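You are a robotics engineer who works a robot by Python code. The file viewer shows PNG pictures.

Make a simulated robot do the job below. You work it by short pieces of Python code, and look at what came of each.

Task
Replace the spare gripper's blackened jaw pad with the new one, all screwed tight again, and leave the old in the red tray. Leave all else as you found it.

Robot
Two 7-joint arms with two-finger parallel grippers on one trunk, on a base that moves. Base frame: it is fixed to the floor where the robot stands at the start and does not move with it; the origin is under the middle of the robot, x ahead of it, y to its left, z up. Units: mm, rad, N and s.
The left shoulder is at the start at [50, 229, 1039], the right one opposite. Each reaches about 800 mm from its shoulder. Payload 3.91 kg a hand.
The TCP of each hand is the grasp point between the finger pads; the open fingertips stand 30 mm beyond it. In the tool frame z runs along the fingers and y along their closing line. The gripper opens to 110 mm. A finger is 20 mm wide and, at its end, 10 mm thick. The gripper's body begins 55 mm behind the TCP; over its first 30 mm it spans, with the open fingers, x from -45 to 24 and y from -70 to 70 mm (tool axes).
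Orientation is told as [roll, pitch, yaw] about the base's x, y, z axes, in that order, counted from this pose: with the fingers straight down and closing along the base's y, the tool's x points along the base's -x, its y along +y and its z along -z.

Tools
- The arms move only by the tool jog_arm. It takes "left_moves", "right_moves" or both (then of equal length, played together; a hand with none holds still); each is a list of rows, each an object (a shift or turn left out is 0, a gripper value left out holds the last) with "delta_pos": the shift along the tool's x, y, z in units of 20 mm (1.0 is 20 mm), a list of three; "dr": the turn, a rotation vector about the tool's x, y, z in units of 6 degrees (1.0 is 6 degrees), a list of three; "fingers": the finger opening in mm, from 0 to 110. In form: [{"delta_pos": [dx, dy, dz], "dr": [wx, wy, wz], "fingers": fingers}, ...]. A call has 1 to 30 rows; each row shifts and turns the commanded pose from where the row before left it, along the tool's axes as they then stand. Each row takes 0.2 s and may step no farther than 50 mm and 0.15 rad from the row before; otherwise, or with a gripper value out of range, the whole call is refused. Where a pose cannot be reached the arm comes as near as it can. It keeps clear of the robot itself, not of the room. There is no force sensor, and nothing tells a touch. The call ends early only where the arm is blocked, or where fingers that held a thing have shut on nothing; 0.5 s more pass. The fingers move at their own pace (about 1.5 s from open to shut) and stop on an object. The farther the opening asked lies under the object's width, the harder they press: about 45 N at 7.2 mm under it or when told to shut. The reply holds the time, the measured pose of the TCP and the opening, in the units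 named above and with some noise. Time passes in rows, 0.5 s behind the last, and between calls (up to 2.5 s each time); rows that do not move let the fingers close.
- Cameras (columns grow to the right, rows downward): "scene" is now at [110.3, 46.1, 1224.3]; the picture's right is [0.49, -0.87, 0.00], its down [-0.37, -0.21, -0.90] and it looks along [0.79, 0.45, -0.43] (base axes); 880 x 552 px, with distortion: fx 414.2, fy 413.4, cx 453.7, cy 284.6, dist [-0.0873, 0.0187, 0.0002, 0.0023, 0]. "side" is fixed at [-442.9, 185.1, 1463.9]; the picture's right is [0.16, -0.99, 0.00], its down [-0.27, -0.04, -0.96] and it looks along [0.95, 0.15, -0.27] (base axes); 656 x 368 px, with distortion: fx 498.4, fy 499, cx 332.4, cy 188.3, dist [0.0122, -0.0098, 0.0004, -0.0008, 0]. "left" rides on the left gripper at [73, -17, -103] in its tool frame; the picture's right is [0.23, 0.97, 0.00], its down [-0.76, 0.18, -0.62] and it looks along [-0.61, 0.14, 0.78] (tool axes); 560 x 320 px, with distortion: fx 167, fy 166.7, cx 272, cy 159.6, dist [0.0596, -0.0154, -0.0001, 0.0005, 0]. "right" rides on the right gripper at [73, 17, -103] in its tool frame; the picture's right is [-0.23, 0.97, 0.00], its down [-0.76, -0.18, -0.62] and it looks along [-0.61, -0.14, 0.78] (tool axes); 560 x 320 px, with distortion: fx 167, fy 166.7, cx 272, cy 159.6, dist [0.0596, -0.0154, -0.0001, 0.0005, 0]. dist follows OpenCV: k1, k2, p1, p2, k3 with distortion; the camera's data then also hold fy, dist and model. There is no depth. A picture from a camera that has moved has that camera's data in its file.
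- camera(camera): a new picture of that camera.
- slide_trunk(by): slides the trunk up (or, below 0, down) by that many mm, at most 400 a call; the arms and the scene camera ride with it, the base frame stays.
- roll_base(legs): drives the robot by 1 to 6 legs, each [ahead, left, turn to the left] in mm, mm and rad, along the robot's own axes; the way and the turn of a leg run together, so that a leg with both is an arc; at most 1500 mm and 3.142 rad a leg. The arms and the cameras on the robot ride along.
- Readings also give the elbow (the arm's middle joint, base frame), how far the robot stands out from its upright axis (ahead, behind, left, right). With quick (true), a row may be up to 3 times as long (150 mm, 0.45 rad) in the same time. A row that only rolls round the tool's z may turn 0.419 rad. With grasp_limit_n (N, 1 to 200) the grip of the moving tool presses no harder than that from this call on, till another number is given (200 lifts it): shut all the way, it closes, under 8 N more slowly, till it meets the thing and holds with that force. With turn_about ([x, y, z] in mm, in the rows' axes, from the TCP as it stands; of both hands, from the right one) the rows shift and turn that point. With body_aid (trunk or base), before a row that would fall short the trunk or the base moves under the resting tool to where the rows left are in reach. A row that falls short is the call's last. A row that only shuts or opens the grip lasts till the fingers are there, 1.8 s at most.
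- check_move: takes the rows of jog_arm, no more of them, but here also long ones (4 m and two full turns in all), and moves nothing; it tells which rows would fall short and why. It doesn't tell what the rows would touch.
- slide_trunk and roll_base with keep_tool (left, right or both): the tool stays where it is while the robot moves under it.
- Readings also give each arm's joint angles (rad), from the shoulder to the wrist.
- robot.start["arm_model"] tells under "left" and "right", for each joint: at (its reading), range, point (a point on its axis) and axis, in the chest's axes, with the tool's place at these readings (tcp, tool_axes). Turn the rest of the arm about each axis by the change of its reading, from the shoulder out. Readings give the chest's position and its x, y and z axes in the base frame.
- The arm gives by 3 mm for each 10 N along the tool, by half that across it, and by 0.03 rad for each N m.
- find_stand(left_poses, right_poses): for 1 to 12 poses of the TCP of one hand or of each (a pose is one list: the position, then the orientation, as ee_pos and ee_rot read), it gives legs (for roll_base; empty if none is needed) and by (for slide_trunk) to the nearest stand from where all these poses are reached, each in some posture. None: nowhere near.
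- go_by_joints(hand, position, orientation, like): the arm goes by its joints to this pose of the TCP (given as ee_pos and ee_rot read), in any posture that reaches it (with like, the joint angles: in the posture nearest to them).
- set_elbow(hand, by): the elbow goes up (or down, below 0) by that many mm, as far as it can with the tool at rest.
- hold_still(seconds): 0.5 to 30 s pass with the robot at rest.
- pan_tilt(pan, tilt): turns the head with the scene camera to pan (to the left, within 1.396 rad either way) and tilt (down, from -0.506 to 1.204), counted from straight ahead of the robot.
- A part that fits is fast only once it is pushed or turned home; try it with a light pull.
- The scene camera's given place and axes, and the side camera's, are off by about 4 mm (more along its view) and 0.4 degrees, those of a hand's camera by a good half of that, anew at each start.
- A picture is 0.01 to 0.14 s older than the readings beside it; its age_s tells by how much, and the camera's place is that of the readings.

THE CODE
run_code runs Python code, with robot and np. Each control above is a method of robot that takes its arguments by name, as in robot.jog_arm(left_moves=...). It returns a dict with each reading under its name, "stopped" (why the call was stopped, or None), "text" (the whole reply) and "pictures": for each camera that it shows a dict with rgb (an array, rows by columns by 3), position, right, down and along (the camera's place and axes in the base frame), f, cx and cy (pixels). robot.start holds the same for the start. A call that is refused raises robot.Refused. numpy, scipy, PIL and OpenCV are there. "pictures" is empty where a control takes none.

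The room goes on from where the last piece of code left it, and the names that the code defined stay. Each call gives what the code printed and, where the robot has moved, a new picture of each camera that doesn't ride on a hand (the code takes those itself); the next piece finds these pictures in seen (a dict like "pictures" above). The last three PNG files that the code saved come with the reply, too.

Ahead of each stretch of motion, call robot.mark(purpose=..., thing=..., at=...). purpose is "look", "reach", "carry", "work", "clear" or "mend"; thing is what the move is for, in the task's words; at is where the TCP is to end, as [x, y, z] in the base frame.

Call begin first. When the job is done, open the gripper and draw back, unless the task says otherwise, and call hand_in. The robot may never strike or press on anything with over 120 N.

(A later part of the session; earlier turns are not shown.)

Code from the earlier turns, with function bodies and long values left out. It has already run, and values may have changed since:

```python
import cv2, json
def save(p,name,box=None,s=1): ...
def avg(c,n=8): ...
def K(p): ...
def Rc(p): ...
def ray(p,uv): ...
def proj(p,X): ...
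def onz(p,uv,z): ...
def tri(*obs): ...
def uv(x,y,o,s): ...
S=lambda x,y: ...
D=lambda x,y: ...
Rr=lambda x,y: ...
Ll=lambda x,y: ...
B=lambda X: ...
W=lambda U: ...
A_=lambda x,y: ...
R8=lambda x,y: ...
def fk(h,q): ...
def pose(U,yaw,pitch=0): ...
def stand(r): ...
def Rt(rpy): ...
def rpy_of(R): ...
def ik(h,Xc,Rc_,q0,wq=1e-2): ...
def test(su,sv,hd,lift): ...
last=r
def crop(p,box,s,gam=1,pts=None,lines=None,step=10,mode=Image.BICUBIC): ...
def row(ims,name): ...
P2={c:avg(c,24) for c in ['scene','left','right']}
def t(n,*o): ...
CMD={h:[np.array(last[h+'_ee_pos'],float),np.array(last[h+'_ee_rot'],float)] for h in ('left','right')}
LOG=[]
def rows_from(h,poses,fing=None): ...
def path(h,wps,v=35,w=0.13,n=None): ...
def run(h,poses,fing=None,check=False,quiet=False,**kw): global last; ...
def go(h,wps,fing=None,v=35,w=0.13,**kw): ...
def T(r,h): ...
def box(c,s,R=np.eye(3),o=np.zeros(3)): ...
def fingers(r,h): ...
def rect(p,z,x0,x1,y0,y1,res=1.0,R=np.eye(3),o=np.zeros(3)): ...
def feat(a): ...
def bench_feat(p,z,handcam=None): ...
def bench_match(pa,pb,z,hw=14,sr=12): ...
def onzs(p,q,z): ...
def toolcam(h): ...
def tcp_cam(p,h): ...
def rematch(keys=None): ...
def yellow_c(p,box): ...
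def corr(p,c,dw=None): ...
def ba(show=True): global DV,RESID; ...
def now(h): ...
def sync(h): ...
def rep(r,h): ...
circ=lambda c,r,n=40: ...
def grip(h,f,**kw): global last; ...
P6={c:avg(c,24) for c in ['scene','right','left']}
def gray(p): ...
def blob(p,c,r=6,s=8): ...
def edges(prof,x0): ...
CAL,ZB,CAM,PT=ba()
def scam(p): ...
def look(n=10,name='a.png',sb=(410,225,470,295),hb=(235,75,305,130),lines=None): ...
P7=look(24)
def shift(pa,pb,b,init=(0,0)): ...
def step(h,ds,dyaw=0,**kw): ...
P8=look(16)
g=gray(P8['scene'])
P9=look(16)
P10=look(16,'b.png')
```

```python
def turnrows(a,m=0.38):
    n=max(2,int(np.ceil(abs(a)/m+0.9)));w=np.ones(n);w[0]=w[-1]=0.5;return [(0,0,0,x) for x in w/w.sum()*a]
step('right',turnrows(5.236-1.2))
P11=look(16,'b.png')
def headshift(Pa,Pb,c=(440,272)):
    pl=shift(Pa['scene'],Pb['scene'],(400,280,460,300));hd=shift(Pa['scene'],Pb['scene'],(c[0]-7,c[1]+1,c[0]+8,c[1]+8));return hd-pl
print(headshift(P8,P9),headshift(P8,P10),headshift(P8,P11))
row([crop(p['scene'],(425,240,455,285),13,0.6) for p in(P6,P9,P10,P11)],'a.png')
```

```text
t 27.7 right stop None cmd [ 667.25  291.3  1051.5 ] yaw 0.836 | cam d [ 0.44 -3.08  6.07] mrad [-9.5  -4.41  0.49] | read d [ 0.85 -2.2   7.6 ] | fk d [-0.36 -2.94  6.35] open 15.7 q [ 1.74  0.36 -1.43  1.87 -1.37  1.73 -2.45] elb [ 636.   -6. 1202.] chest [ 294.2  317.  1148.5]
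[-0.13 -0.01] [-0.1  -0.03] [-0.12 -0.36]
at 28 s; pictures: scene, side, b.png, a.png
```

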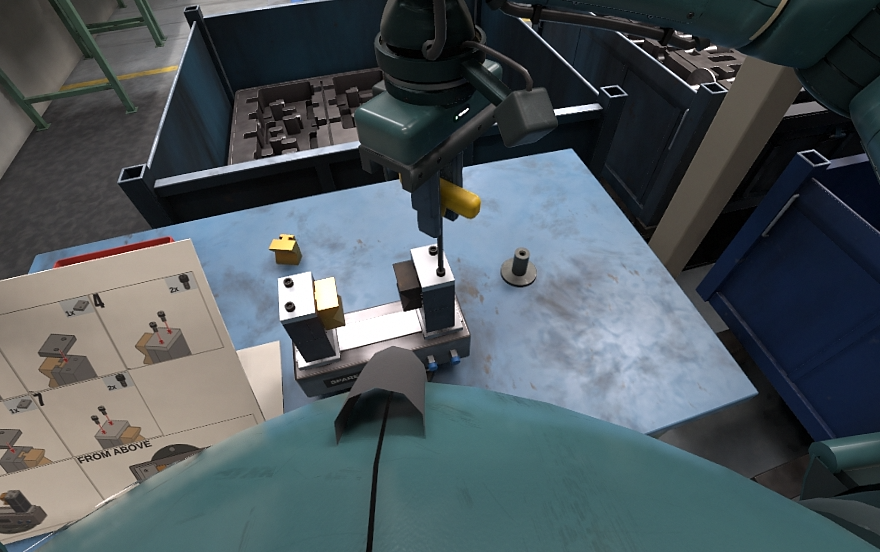

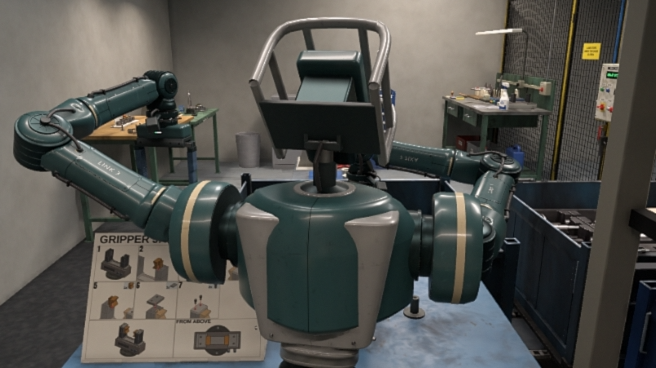

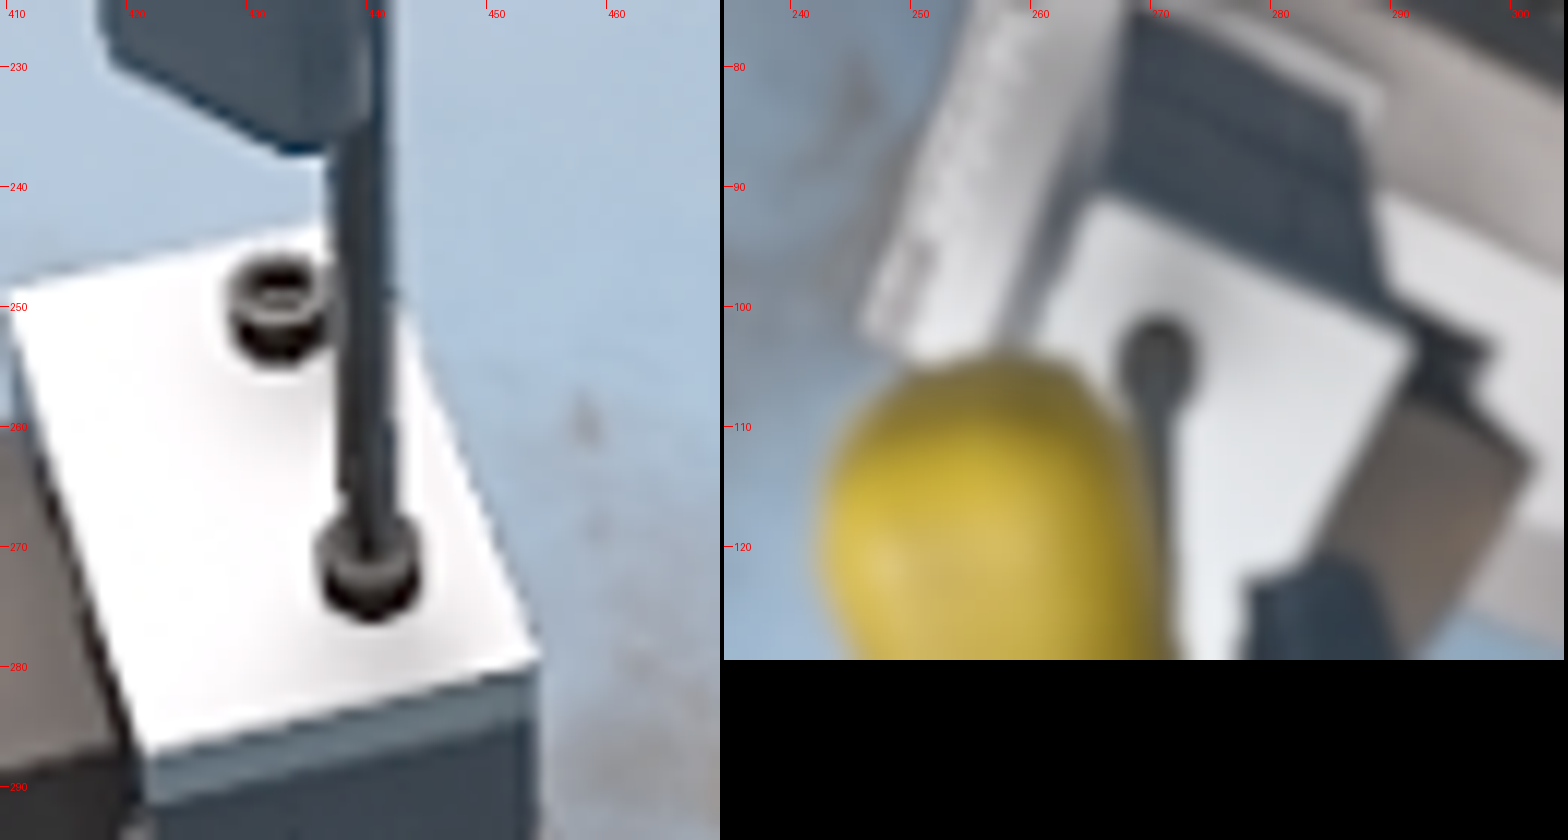

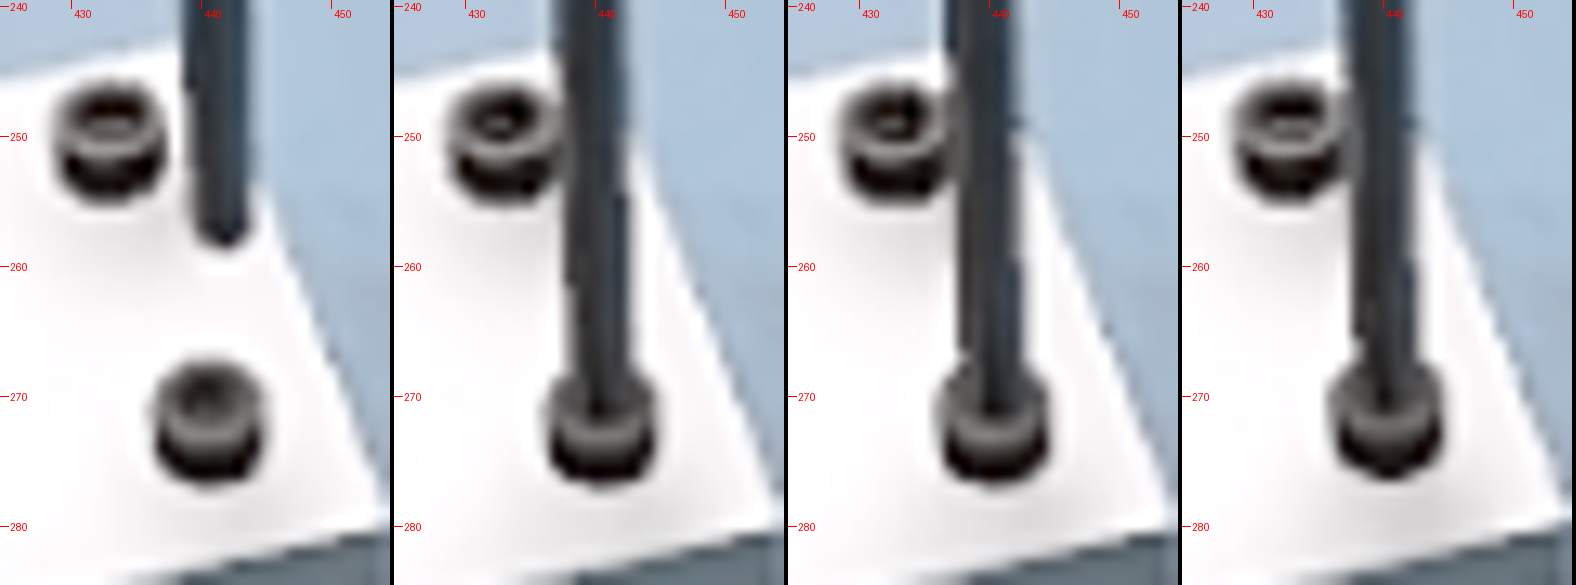

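```python
step('right',[(0,0,4),(0,0,4),(0,0,3)])
P12=look(12,'a.png')
step('right',turnrows(-5.236,0.41))
P13=look(12,'b.png')
for p in (P12,P13):
    g=gray(p['scene'])
    print([(y,edges(g[y,436:446],436)) for y in (258,260,262,264)],[edges(g[y,433:449],433) for y in (273,274)])
    g=gray(p['right']);print(g[98:114,264:276].round())
```

```text
t 28.6 right stop None cmd [ 667.25  291.3  1062.5 ] yaw 0.836 | cam d [ 0.18 -2.28  2.29] mrad [-3.    1.35  4.25] | read d [ 0.75 -2.2   3.9 ] | fk d [-0.57 -2.52  2.67] open 15.7 q [ 1.74  0.36 -1.41  1.86 -1.35  1.73 -2.46] elb [ 634.   -5. 1204.] chest [ 294.6  317.1 1148.4]
t 31.9 right stop None cmd [ 667.25  291.3  1062.5 ] yaw -4.400 | cam d [ 0.07 -2.31  2.06] mrad [-0.8   2.36  3.68] | read d [ 1.15 -2.    3.8 ] | fk d [-0.34 -2.03  4.14] open 15.7 q [ 2.23  0.31 -1.94  1.86 -0.99  1.29  2.59] elb [ 584.    9. 1326.] chest [ 294.5  317.7 1149.6]
[(258, array([439.84,   4.85], dtype=float32)), (260, array([439.82,   4.82], dtype=float32)), (262, array([439.8 ,   4.86], dtype=float32)), (264, array([439.83,   4.78], dtype=float32))] [array([440.54,   8.46], dtype=float32), array([440.57,   8.32], dtype=float32)]
[[200. 196. 191. 183. 173. 164. 159. 158. 162. 168. 175. 182.]
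 [200. 198. 191. 174. 152. 136. 131. 140. 156. 170. 177. 183.]
 [202. 199. 184. 144. 101.  80.  76.  94. 130. 165. 180. 185.]
 [204. 196. 164. 105.  55.  41.  37.  48.  92. 147. 179. 188.]
 [206. 193. 144.  82.  50.  46.  44.  38.  62. 125. 177. 191.]
 [202. 190. 135.  74.  47.  44.  47.  44.  52. 113. 177. 195.]
 [179. 179. 129.  68.  41.  46.  54.  53.  57. 113. 179. 199.]
 [133. 152. 119.  67.  42.  52.  58.  58.  69. 126. 185. 204.]
 [ 90. 117. 112.  80.  53.  54.  57.  58.  90. 153. 199. 209.]
 [ 67.  88. 109. 109.  87.  63.  55.  59. 106. 174. 209. 213.]
 [ 61.  74. 107. 135. 125.  83.  56.  60. 112. 183. 213. 216.]
 [ 61.  66.  89. 124. 132.  91.  58.  60. 114. 186. 217. 219.]
 [ 62.  63.  71.  91. 102.  78.  56.  61. 116. 188. 220. 222.]
 [ 64.  64.  66.  73.  78.  68.  57.  61. 116. 189. 221. 224.]
 [ 69.  66.  67.  71.  75.  70.  58.  60. 117. 191. 222. 225.]
 [ 75.  70.  69.  72.  75.  72.  59.  59. 116. 192. 223. 226.]]
[(258, array([438.84,   4.59], dtype=float32)), (260, array([438.83,   4.57], dtype=float32)), (262, array([438.83,   4.54], dtype=float32)), (264, array([438.86,   4.48], dtype=float32))] [array([440.52,   8.5 ], dtype=float32), array([440.52,   8.12], dtype=float32)]
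[[140. 139. 129. 107.  86.  74.  73.  87. 125. 170. 197. 206.]
 [141. 137. 118.  83.  61.  54.  47.  47.  81. 142. 191. 208.]
 [143. 135. 105.  70.  55.  49.  42.  40.  58. 119. 183. 208.]
 [145. 135. 101.  65.  42.  28.  22.  29.  52. 111. 180. 210.]
 [147. 138. 103.  63.  31.  13.  12.  24.  51. 113. 182. 211.]
 [145. 141. 109.  66.  33.  24.  29.  35.  58. 121. 188. 214.]
 [136. 143. 124.  85.  51.  44.  46.  49.  79. 145. 201. 218.]
 [121. 139. 142. 119.  88.  64.  54.  55. 101. 171. 212. 220.]
 [106. 124. 146. 150. 128.  86.  56.  56. 110. 184. 218. 223.]
 [ 95. 106. 134. 157. 146.  96.  57.  58. 114. 188. 220. 225.]
 [ 91.  92. 113. 141. 138.  94.  57.  60. 116. 191. 223. 227.]
 [ 89.  85.  93. 109. 110.  80.  56.  62. 118. 193. 225. 229.]
 [ 88.  83.  81.  84.  83.  66.  55.  63. 120. 194. 226. 231.]
 [ 91.  81.  76.  75.  72.  62.  55.  63. 120. 195. 227. 232.]
 [ 95.  82.  74.  72.  69.  63.  55.  62. 120. 196. 229. 232.]
 [ 99.  85.  74.  69.  67.  63.  55.  60. 120. 196. 228. 232.]]
at 32 s; pictures: scene, side, a.png, b.png
```

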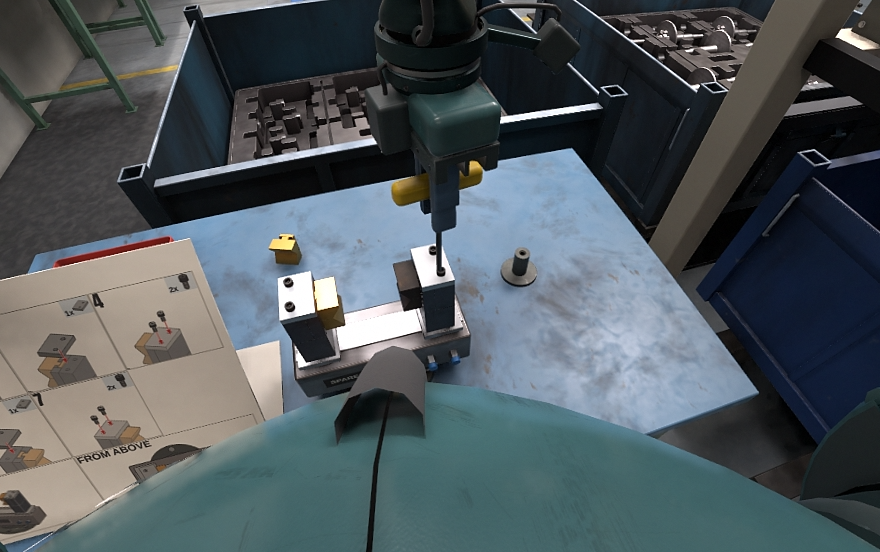

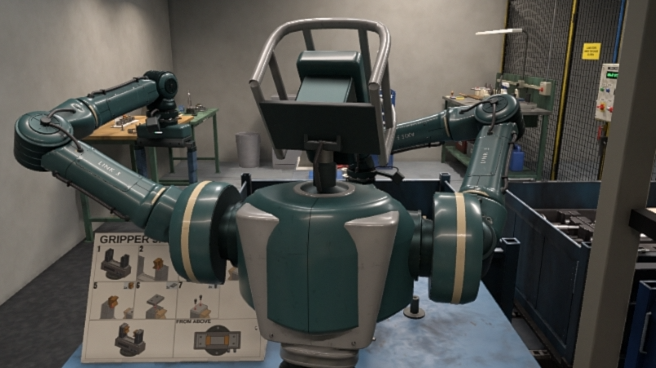

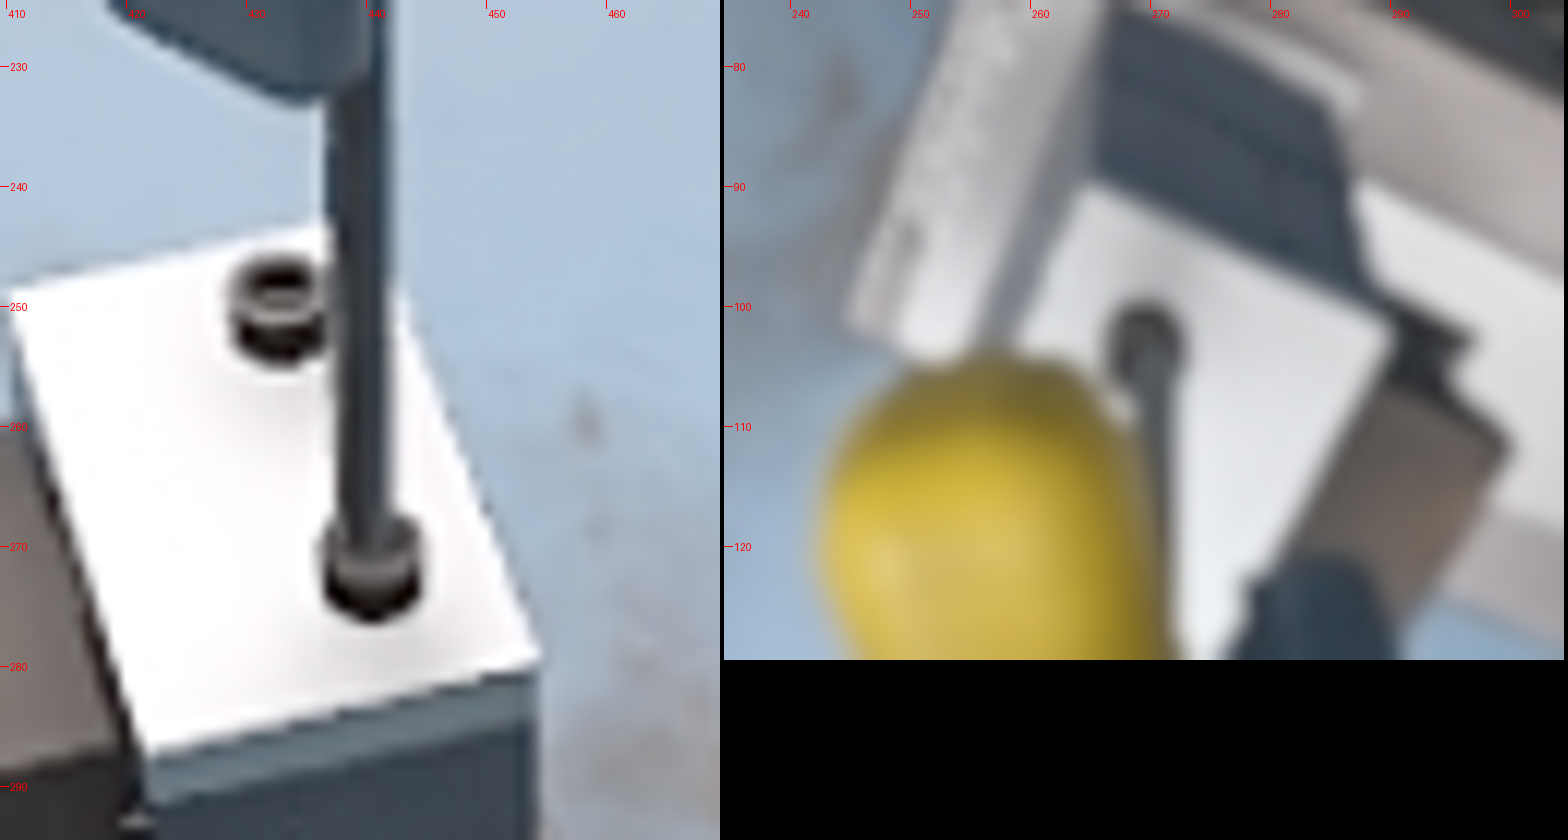

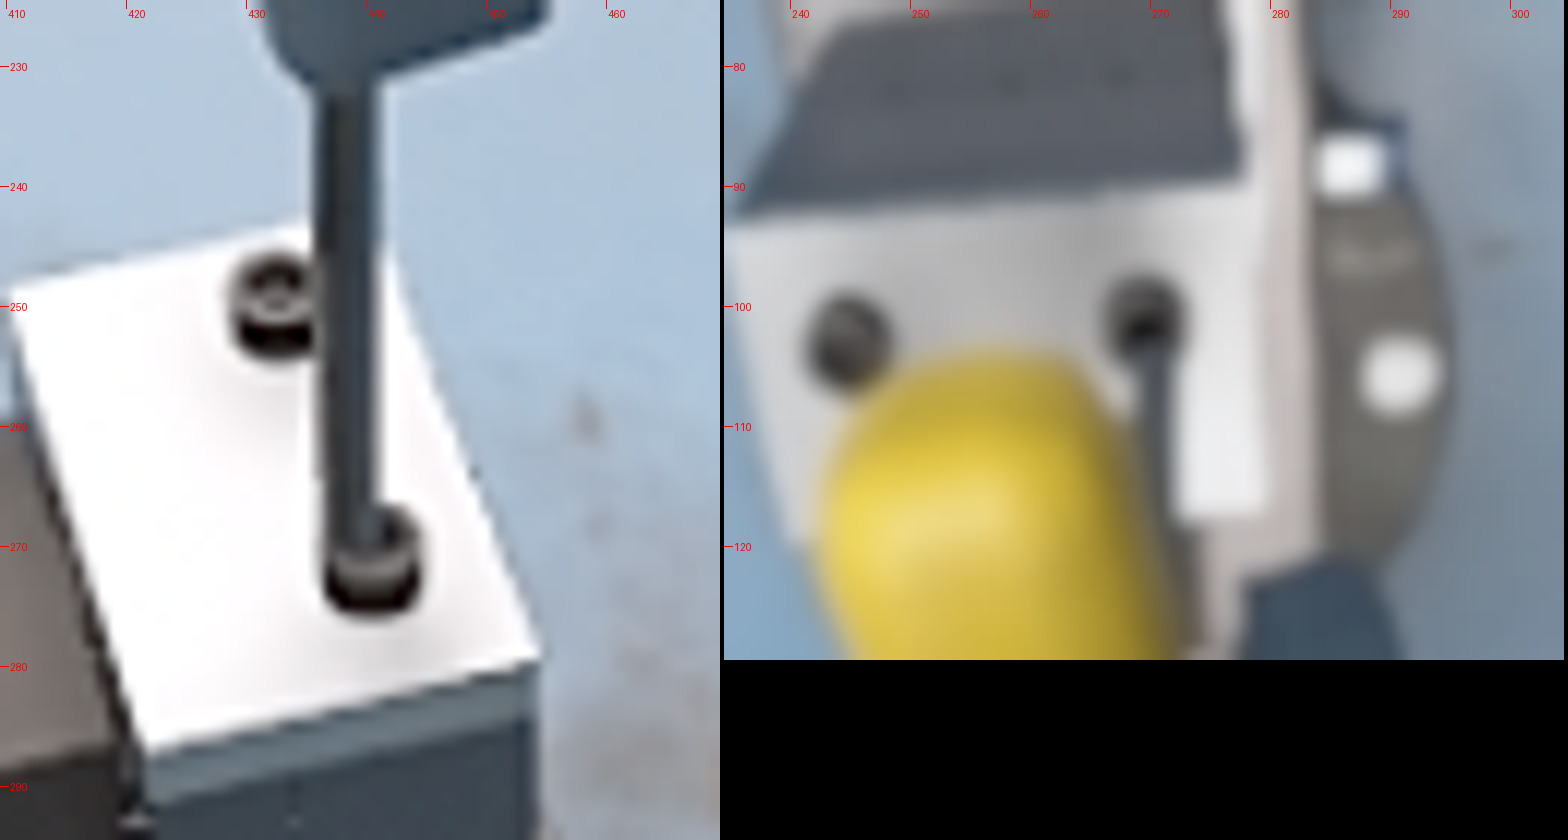

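```python
def cross(prof,x0,i,sgn,m):
    j=i
    while prof[j+sgn]<m:j+=sgn
    return x0+j+sgn*(m-prof[j])/(prof[j+sgn]-prof[j])
def lr(g,y,c,hw,lo=None):
    x0=int(round(c))-hw;pr=g[int(y),x0:x0+2*hw+1].astype(float);i=hw-2+int(np.argmin(pr[hw-2:hw+3]));l=pr[i] if lo is None else lo
    a=cross(pr,x0,i,-1,(l+pr[:2].max())/2);b=cross(pr,x0,i,1,(l+pr[-2:].max())/2);return np.array([a,b])
def tipoff(Q,name,rise,verbose=True):
    s=scam(Q['scene']);X=PT[name]+[0,0,rise];c=proj(s,X)[0];g=gray(s)
    hd=np.mean([lr(g,round(c[1])+k,c[0],7,35) for k in (0,1,2)],0);uh=hd.mean()
    rows=range(-13,-7);sh=np.mean([lr(g,round(c[1])+k,c[0],6,35) for k in rows],0);us=sh.mean()
    du=us-uh-(proj(s,X+[0,0,16])[0][0]-c[0])
    hc=corr(Q['right'],CAL['right']);g=gray(hc)
    ur=np.mean([cross(g[y,268:278].astype(float),268,2,1,(58+g[y,275:278].max())/2) for y in (110,111,112)])-1.7
    ch=proj(hc,X)[0];hh=np.array([lr(g,y,ch[0],6,55) for y in range(int(round(ch[1]))-1,int(round(ch[1]))+1)]);hh=hh.mean(0)
    dh=ur-hh.mean()
    J=np.array([[(proj(cm,X+d)[0][0]-proj(cm,X)[0][0]) for d in ([1,0,0],[0,1,0])] for cm in (s,hc)])
    off=np.linalg.solve(J,[du,dh])
    if verbose: print('scene head',hd,'shaft',sh,'| hand head',hh,'shaft %.2f'%ur,'| off',off)
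    return off
print(tipoff(P13,'sn',0.8),tipoff(P7,'sn',0),tipoff(P8,'sn',0))
def headv(Q,name,rise):
    s=scam(Q['scene']);c=proj(s,PT[name]+[0,0,rise])[0];c0=proj(scam(P6['scene']),PT[name])[0];ci=np.round(c0).astype(int)
    pl=shift(P6['scene'],Q['scene'],(400,280,460,300))
    hd=shift(P2['scene'],Q['scene'],(ci[0]-6,ci[1]-1,ci[0]+7,ci[1]+5),c-c0)-shift(P2['scene'],Q['scene'],(400,280,460,300))
    return -hd[1]/(c0[1]-proj(scam(P6['scene']),PT[name]+[0,0,1])[0][1])
print(headv(P13,'sn',0.8),headv(P12,'sn',0.8),headv(P11,'sn',0.8),headv(P9,'sn',0))
ZC=1055.2; HIST=[]
def zmeas(h='right'):
    r=last;o,e=now(h);pf=np.array(r['chest axes']).T@fk(h,r[h+'_joint angles'])[0]+r['chest position'];return (o[2]+pf[2]+r[h+'_ee_pos'][2])/3
def unscrew_stroke(name,rise,Q,gain=0.8):
    off=tipoff(Q,name,rise); assert np.linalg.norm(off)<3.5
    z=CMD['right'][0][2];dz=ZC+rise-2.3-z
    step('right',[(-off[0],-off[1],dz*0.15),(0,0,dz*0.25),(0,0,dz*0.3),(0,0,dz*0.3)]+turnrows(5.236),quiet=True)
    zi=zmeas();Qa={c:avg(c,6) for c in ['scene','right']};op=last['right_opening']
    step('right',[(0,0,5),(0,0,4.2+gain)]+turnrows(-5.236,0.41),quiet=True)
    Qb={c:avg(c,10) for c in ['scene','right']};HIST.append((name,Qa,Qb))
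    print('t',last['time_s'],'z in',round(zi,2),'z out-cmd',round(zmeas()-CMD['right'][0][2],2),'open',op,'rise',headv(Qa,name,rise+gain),headv(Qb,name,rise+gain))
    return Qb
def showhist(n=1,sb=(420,236,460,286),hb=(255,85,285,125)):
    H=HIST[-n:]
    row([crop(q['scene'],sb,min(12,1600//(2*n*(sb[2]-sb[0]))),0.6) for _,a,b in H for q in(a,b)],'a.png');row([crop(q['right'],hb,min(12,1600//(2*n*(hb[2]-hb[0]))),0.7) for _,a,b in H for q in(a,b)],'b.png')
Q=unscrew_stroke('sn',0.8,P13);showhist()
```

```text
scene head [436.2  444.83] shaft [435.79 441.18] | hand head [266.03 273.08] shaft 270.63 | off [-1.5   1.89]
scene head [436.29 444.9 ] shaft [439.13 443.97] | hand head [266.71 273.68] shaft 269.73 | off [ 0.71 -1.49]
scene head [436.4  445.04] shaft [437.69 442.91] | hand head [265.79 273.21] shaft 269.78 | off [-0.36  0.08]
[-1.5   1.89] [ 0.71 -1.49] [-0.36  0.08]
0.48606239374137483 0.4666425630461122 0.45989455821566283 -0.15705852464152734
scene head [436.2  444.83] shaft [435.79 441.18] | hand head [266.03 273.08] shaft 270.63 | off [-1.5   1.89]
t 39.9 z in 1059.62 z out-cmd 3.23 open 15.7 rise 1.169207737721675 1.1174386930300597
at 40 s; pictures: scene, side, a.png, b.png
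```

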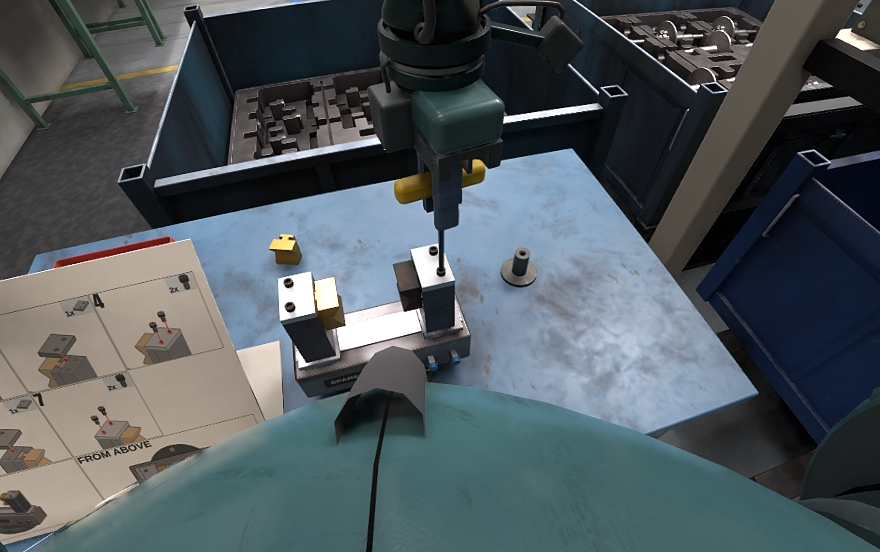

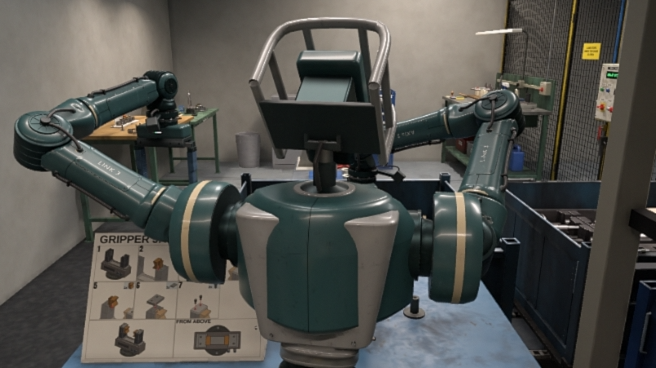

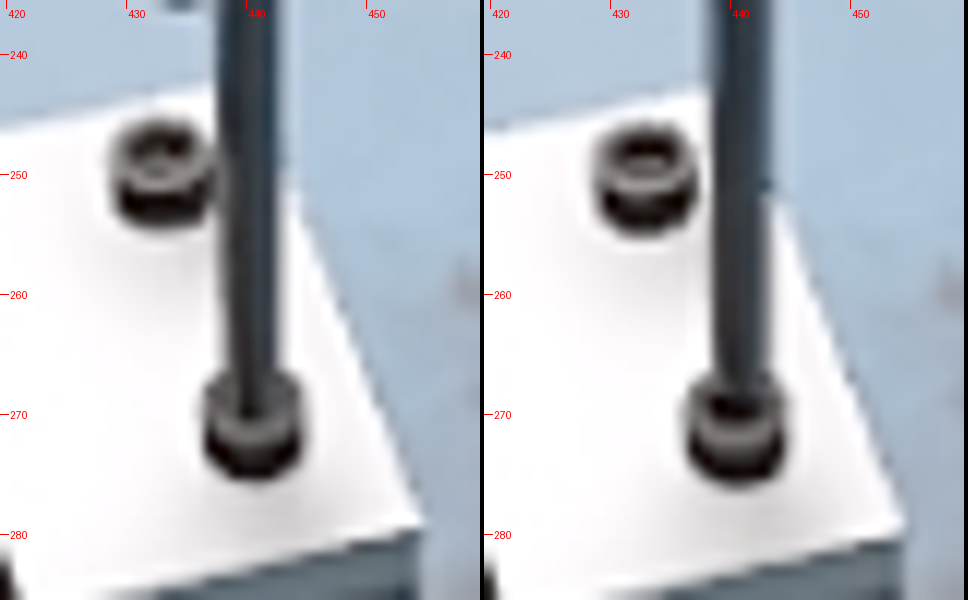

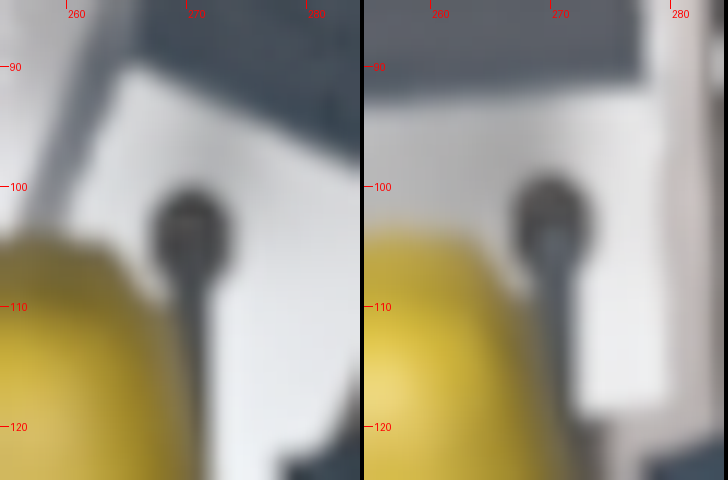

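```python
rise=1.3;prev=headv(Q,'sn',rise)
for k in range(3):
    Q=unscrew_stroke('sn',rise,Q,0.667); m=headv(Q,'sn',rise+0.667); g_=m-prev; prev=m; rise=m+0.15
    if g_<0.35: break
showhist(k+1)
```

```text
scene head [436.26 444.89] shaft [438.41 443.47] | hand head [266.73 273.57] shaft 270.64 | off [-0.57 -0.73]
t 47.9 z in 1059.65 z out-cmd 4.15 open 15.7 rise 1.4676652948791067 1.4326374835454765
at 48 s; pictures: scene, side, a.png, b.png
```

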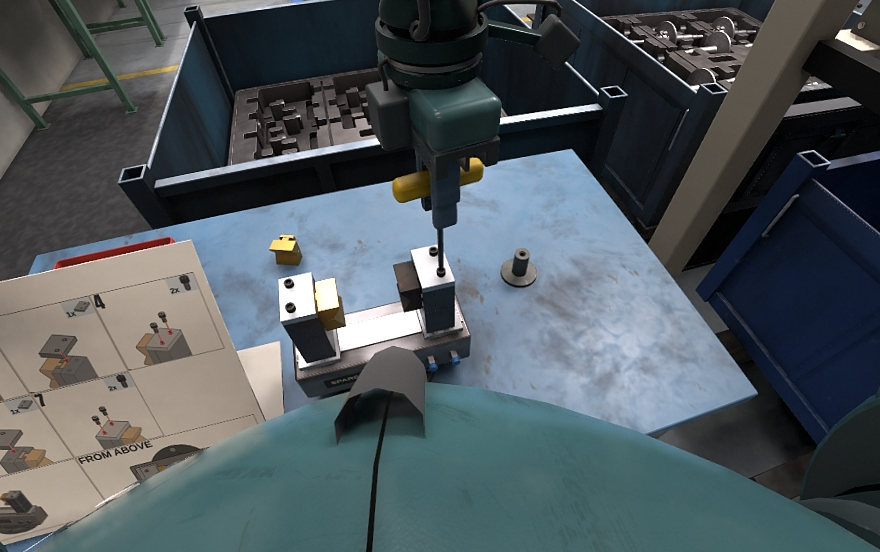

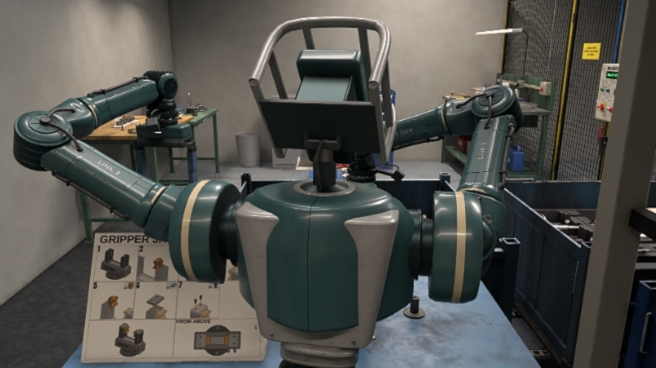

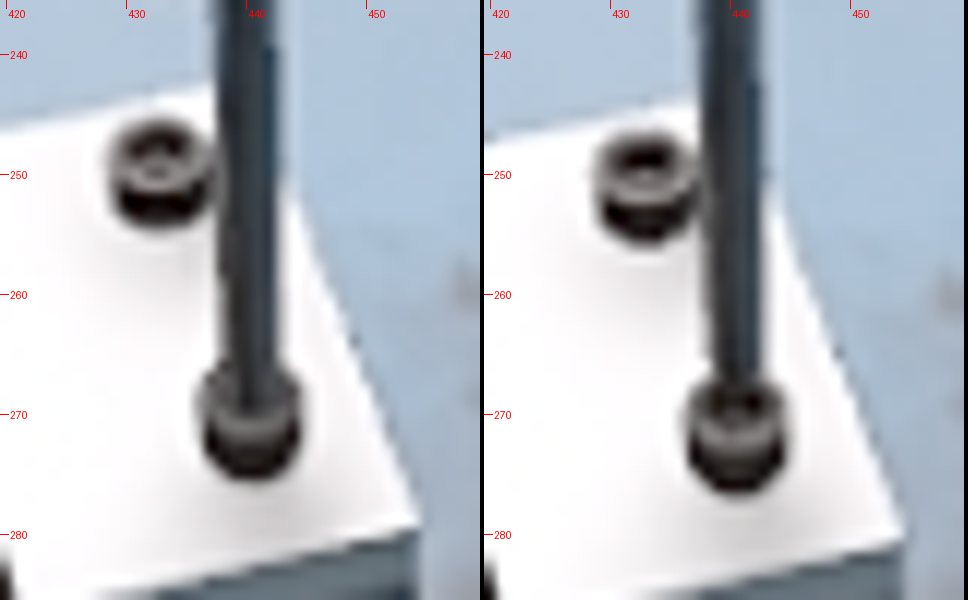

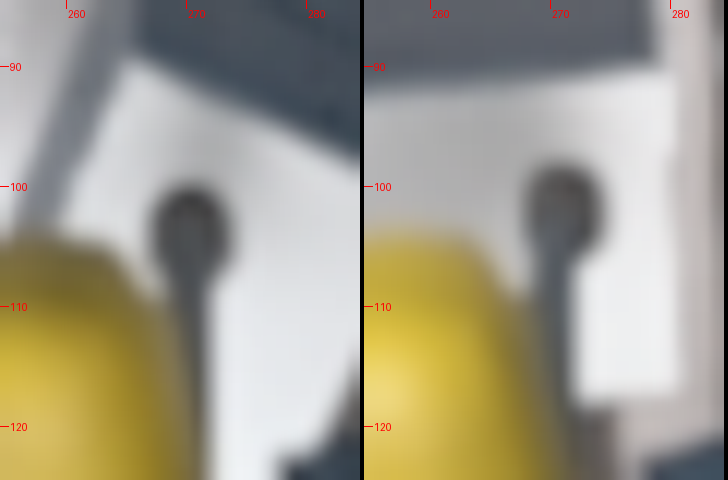

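```python
rep(last,'right')
from scipy.ndimage import map_coordinates
def rimz(Q,name,guess):
    s=scam(P6['scene']);pl=shift(P6['scene'],Q['scene'],(400,280,460,300));g=gray(Q['scene'])
    zs=np.arange(-12,16,0.1);pr=np.zeros(len(zs))
    for a in np.radians(np.arange(-40,41,10)):
        q=proj(s,PT[name]+np.c_[np.full(len(zs),-3.6*np.cos(a)),np.full(len(zs),3.6*np.sin(a)),zs+2.5])+pl
        pr+=map_coordinates(g,[q[:,1],q[:,0]],order=3)/9
    d=np.gradient(pr);w=np.abs(zs-(guess-1.5))<2.2
    dd=np.clip(d*w,0,None)**2; return float((dd*zs).sum()/dd.sum())+1.5
print([round(rimz(q,'sn',0.5),2) for q in (P2,P6,P7,P8,P9,P10,P11,P12,P13)],[(round(rimz(a,'sn',1.7),2),round(rimz(b,'sn',1.7),2)) for _,a,b in HIST])
print([round(rimz(q,'sf',0),2) for q in (P2,P6,P7,P8,P9,P10,P11,P12,P13)],[(round(rimz(a,'sf',0),2),round(rimz(b,'sf',0),2)) for _,a,b in HIST])
Q2=look(10);print(shift(Q['scene'],Q2['scene'],(400,280,460,300)),tipoff(Q,'sn',2),tipoff(Q2,'sn',2))
for l in LOG[-8:]: print(l[3]['time_s'],l[1],l[2],l[3]['right_elbow'],l[3]['right_joint angles'],l[3]['chest position'])
```

```text
t 47.9 right stop None cmd [ 669.32  290.15 1064.07] yaw -4.400 | cam d [ 1.14 -1.12  4.18] mrad [-2.39  3.78  2.64] | read d [ 1.48 -2.45  5.33] | fk d [ 1.82 -1.03  2.93] open 15.7 q [ 2.29  0.28 -2.01  1.85 -0.92  1.24  2.54] elb [ 575.   19. 1343.] chest [ 296.   317.8 1149.5]
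[1.07, 0.97, 1.02, 0.99, 0.88, 0.99, 1.53, 1.56, 1.64] [(2.44, 2.52), (2.85, 3.01)]
[1.49, 1.44, 1.44, 1.45, 1.37, 1.32, 1.29, 1.31, 1.29] [(1.12, 1.42), (1.17, 1.17)]
scene head [436.28 445.01] shaft [437.87 442.94] | hand head [267.86 274.69] shaft 270.50 | off [ 1.01 -0.25]
scene head [436.28 445.01] shaft [437.87 442.94] | hand head [267.84 274.7 ] shaft 270.51 | off [ 1.   -0.25]
[ 0. -0.] [ 1.01 -0.25] [ 1.   -0.25]
24.8 [ 667.25  291.3  1051.5 ] [ 0.   0.  -3.2] [609.2, -4.9, 1278.8] [2.035, 0.356, -1.752, 1.869, -1.157, 1.443, 1.491] [294.5, 317.2, 1148.8]
27.7 [ 667.25  291.3  1051.5 ] [0.   0.   0.84] [636.1, -6.2, 1202.4] [1.735, 0.356, -1.426, 1.868, -1.367, 1.726, -2.45] [294.2, 317.0, 1148.5]
28.6 [ 667.25  291.3  1062.5 ] [0.   0.   0.84] [634.1, -4.6, 1203.8] [1.742, 0.358, -1.41, 1.861, -1.349, 1.733, -2.456] [294.6, 317.1, 1148.4]
31.9 [ 667.25  291.3  1062.5 ] [ 0.   0.  -4.4] [584.3, 9.0, 1326.0] [2.232, 0.307, -1.943, 1.859, -0.986, 1.293, 2.592] [294.5, 317.7, 1149.6]
36.1 [ 668.75  289.41 1053.7 ] [0.   0.   0.84] [633.1, -9.2, 1203.0] [1.747, 0.365, -1.435, 1.871, -1.356, 1.71, -2.454] [294.2, 317.8, 1149.7]
39.9 [ 668.75  289.41 1063.7 ] [ 0.   0.  -4.4] [579.1, 10.4, 1335.6] [2.264, 0.3, -1.977, 1.859, -0.958, 1.269, 2.566] [295.2, 315.4, 1149.0]
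44.1 [ 669.32  290.15 1054.2 ] [0.   0.   0.84] [630.9, -7.6, 1211.3] [1.763, 0.368, -1.449, 1.866, -1.344, 1.696, -2.464] [294.8, 315.7, 1148.6]
47.9 [ 669.32  290.15 1064.07] [ 0.   0.  -4.4] [574.8, 19.2, 1343.3] [2.292, 0.279, -2.014, 1.847, -0.923, 1.244, 2.541] [296.0, 317.8, 1149.5]
at 48 s; pictures: a.png
```

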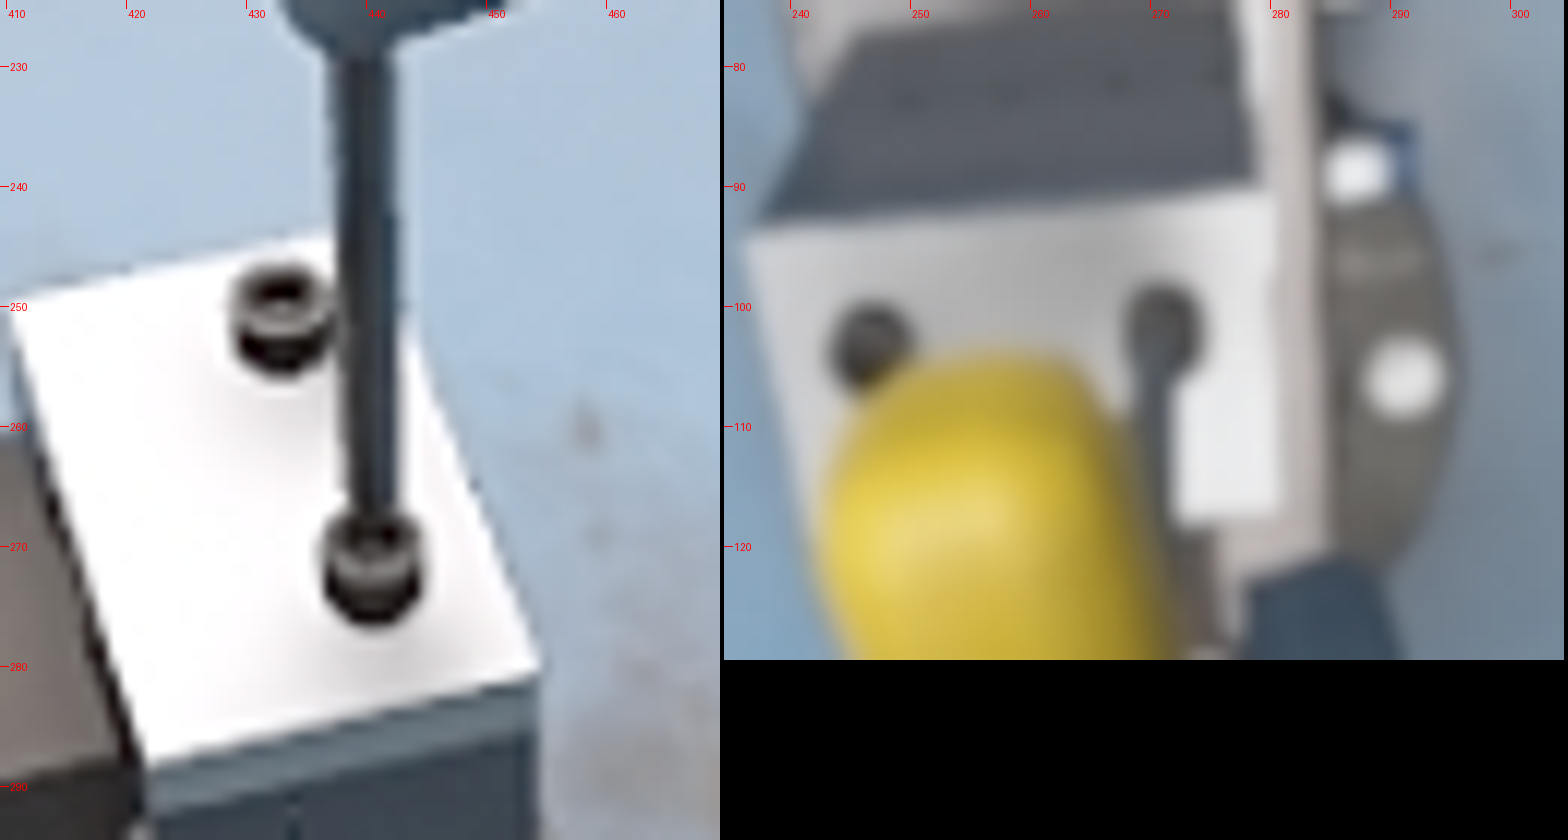

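```python
def turnrows(a,m=0.41):
    n=2
    while True:
        w=np.minimum(1,np.minimum(np.arange(n)+1,n-np.arange(n)-0.5)/3.0)
        if w.max()/w.sum()*abs(a)<=m: break
        n+=1
    return [(0,0,0,x) for x in w/w.sum()*a]
RIM0={'sn':1.0,'sf':1.35}
def unscrew_stroke(name,rise,Q,gain=0.667):
    off=tipoff(Q,name,rise); assert np.linalg.norm(off)<3.5
    z=CMD['right'][0][2];dz=ZC+rise-2.5-z
    step('right',[(-off[0]*.8,-off[1]*.8,dz*0.15),(0,0,dz*0.25),(0,0,dz*0.3),(0,0,dz*0.3)]+turnrows(5.236),quiet=True)
    zi=zmeas();Qa={c:avg(c,6) for c in ['scene','right']};op=last['right_opening']
    step('right',[(0,0,5),(0,0,4.0+gain)]+turnrows(-5.236,0.41),quiet=True)
    Qb={c:avg(c,10) for c in ['scene','right']};HIST.append((name,Qa,Qb))
    m=[rimz(q,name,rise+gain+RIM0[name])-RIM0[name] for q in(Qa,Qb)]
    print('t',last['time_s'],'cmd',CMD['right'][0],'z in',round(zi,2),'z out-cmd',round(zmeas()-CMD['right'][0][2],2),'open',op,'rise',np.array(m),'chest',last['chest position'])
    return Qb,np.mean(m)
print([round(rimz(q,'sn',1),2) for q in (P2,P6,P7,P8,P9)],[round(rimz(q,'sf',1.4),2) for q in (P2,P6,P7,P8,P9)],rimz(Q,'sn',3))
rise=1.95
for k in range(3):
    Q,m=unscrew_stroke('sn',rise,Q); rise+=0.667
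    if abs(m-rise)>0.45: break
print(rise);showhist(k+1)
```

```text
[1.14, 1.07, 1.1, 1.08, 1.01] [1.58, 1.48, 1.52, 1.52, 1.4] 3.5015742674999872
scene head [436.28 445.01] shaft [437.87 442.94] | hand head [267.86 274.69] shaft 270.50 | off [ 1.01 -0.25]
t 56.2 cmd [ 668.51  290.34 1064.32] z in 1061.21 z out-cmd 3.15 open 15.7 rise [3.15 3.31] chest [294.4, 317.4, 1149.1]
2.617
at 56 s; pictures: scene, side, a.png, b.png
```

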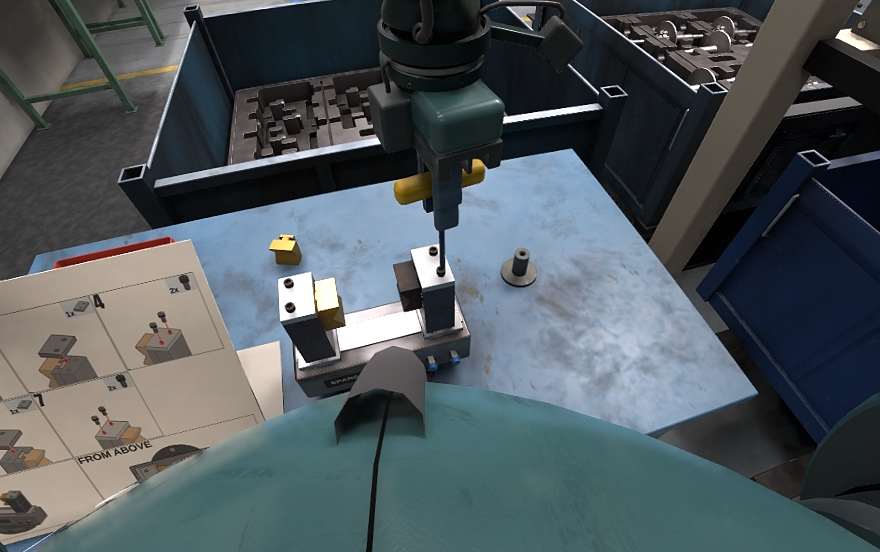

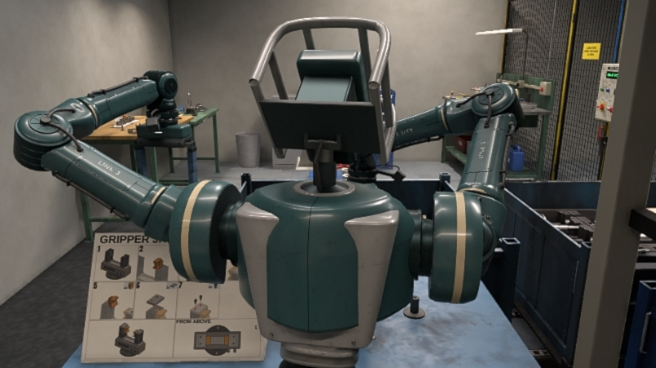

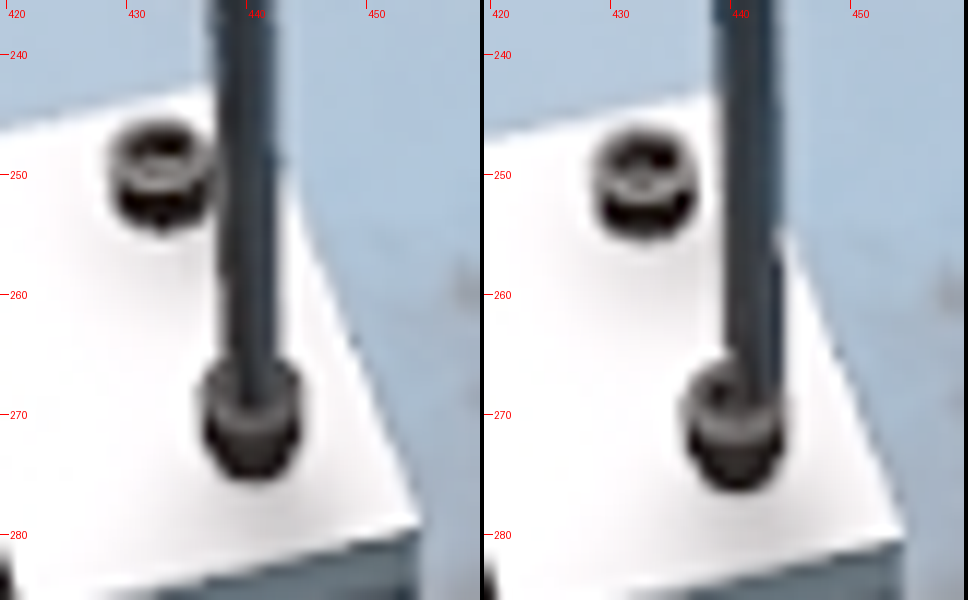

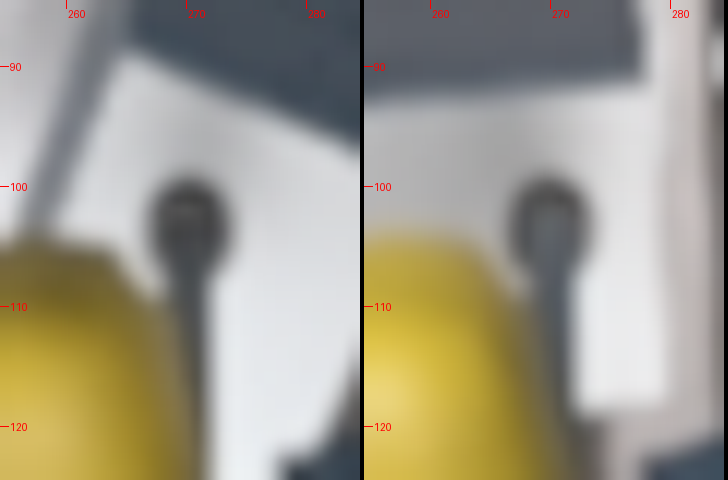

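```python
_rimz=rimz
def rimz(Q,name,guess):
    for i in range(4): guess=_rimz(Q,name,guess)
    return guess
for n in RIM0: RIM0[n]=np.mean([rimz(q,n,1.2) for q in (P2,P6,P7,P8,P9)])
print(RIM0,[round(rimz(q,'sn',2)-RIM0['sn'],2) for q in(P11,P12,P13)],[(round(rimz(a,'sn',2.7+i*.8)-RIM0['sn'],2),round(rimz(b,'sn',2.7+i*.8)-RIM0['sn'],2)) for i,(_,a,b) in enumerate(HIST)])
rise=3.25
for k in range(3):
    Q,m=unscrew_stroke('sn',rise,Q,0.833); rise+=0.833
    if abs(m-rise)>0.45: break
print(rise);showhist(k+1)
```

```text
{'sn': np.float64(1.0872517249942308), 'sf': np.float64(1.502102103411213)} [np.float64(0.82), np.float64(0.9), np.float64(0.87)] [(np.float64(1.5), np.float64(1.56)), (np.float64(2.36), np.float64(2.42)), (np.float64(3.06), np.float64(3.23))]
scene head [436.12 444.86] shaft [439.39 444.66] | hand head [266.44 273.55] shaft 270.48 | off [-0.46 -1.98]
t 64.5 cmd [ 668.88  291.92 1065.78] z in 1061.08 z out-cmd 3.12 open 15.7 rise [3.92 3.82] chest [294.9, 318.1, 1148.9]
scene head [436.14 444.89] shaft [437.63 442.88] | hand head [266.75 273.8 ] shaft 270.49 | off [-0.26 -0.1 ]
t 72.9 cmd [ 669.09  292.   1066.62] z in 1065.01 z out-cmd 2.83 open 15.8 rise [4.27 4.38] chest [294.6, 318.0, 1150.0]
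4.916
at 73 s; pictures: scene, side, a.png, b.png
```

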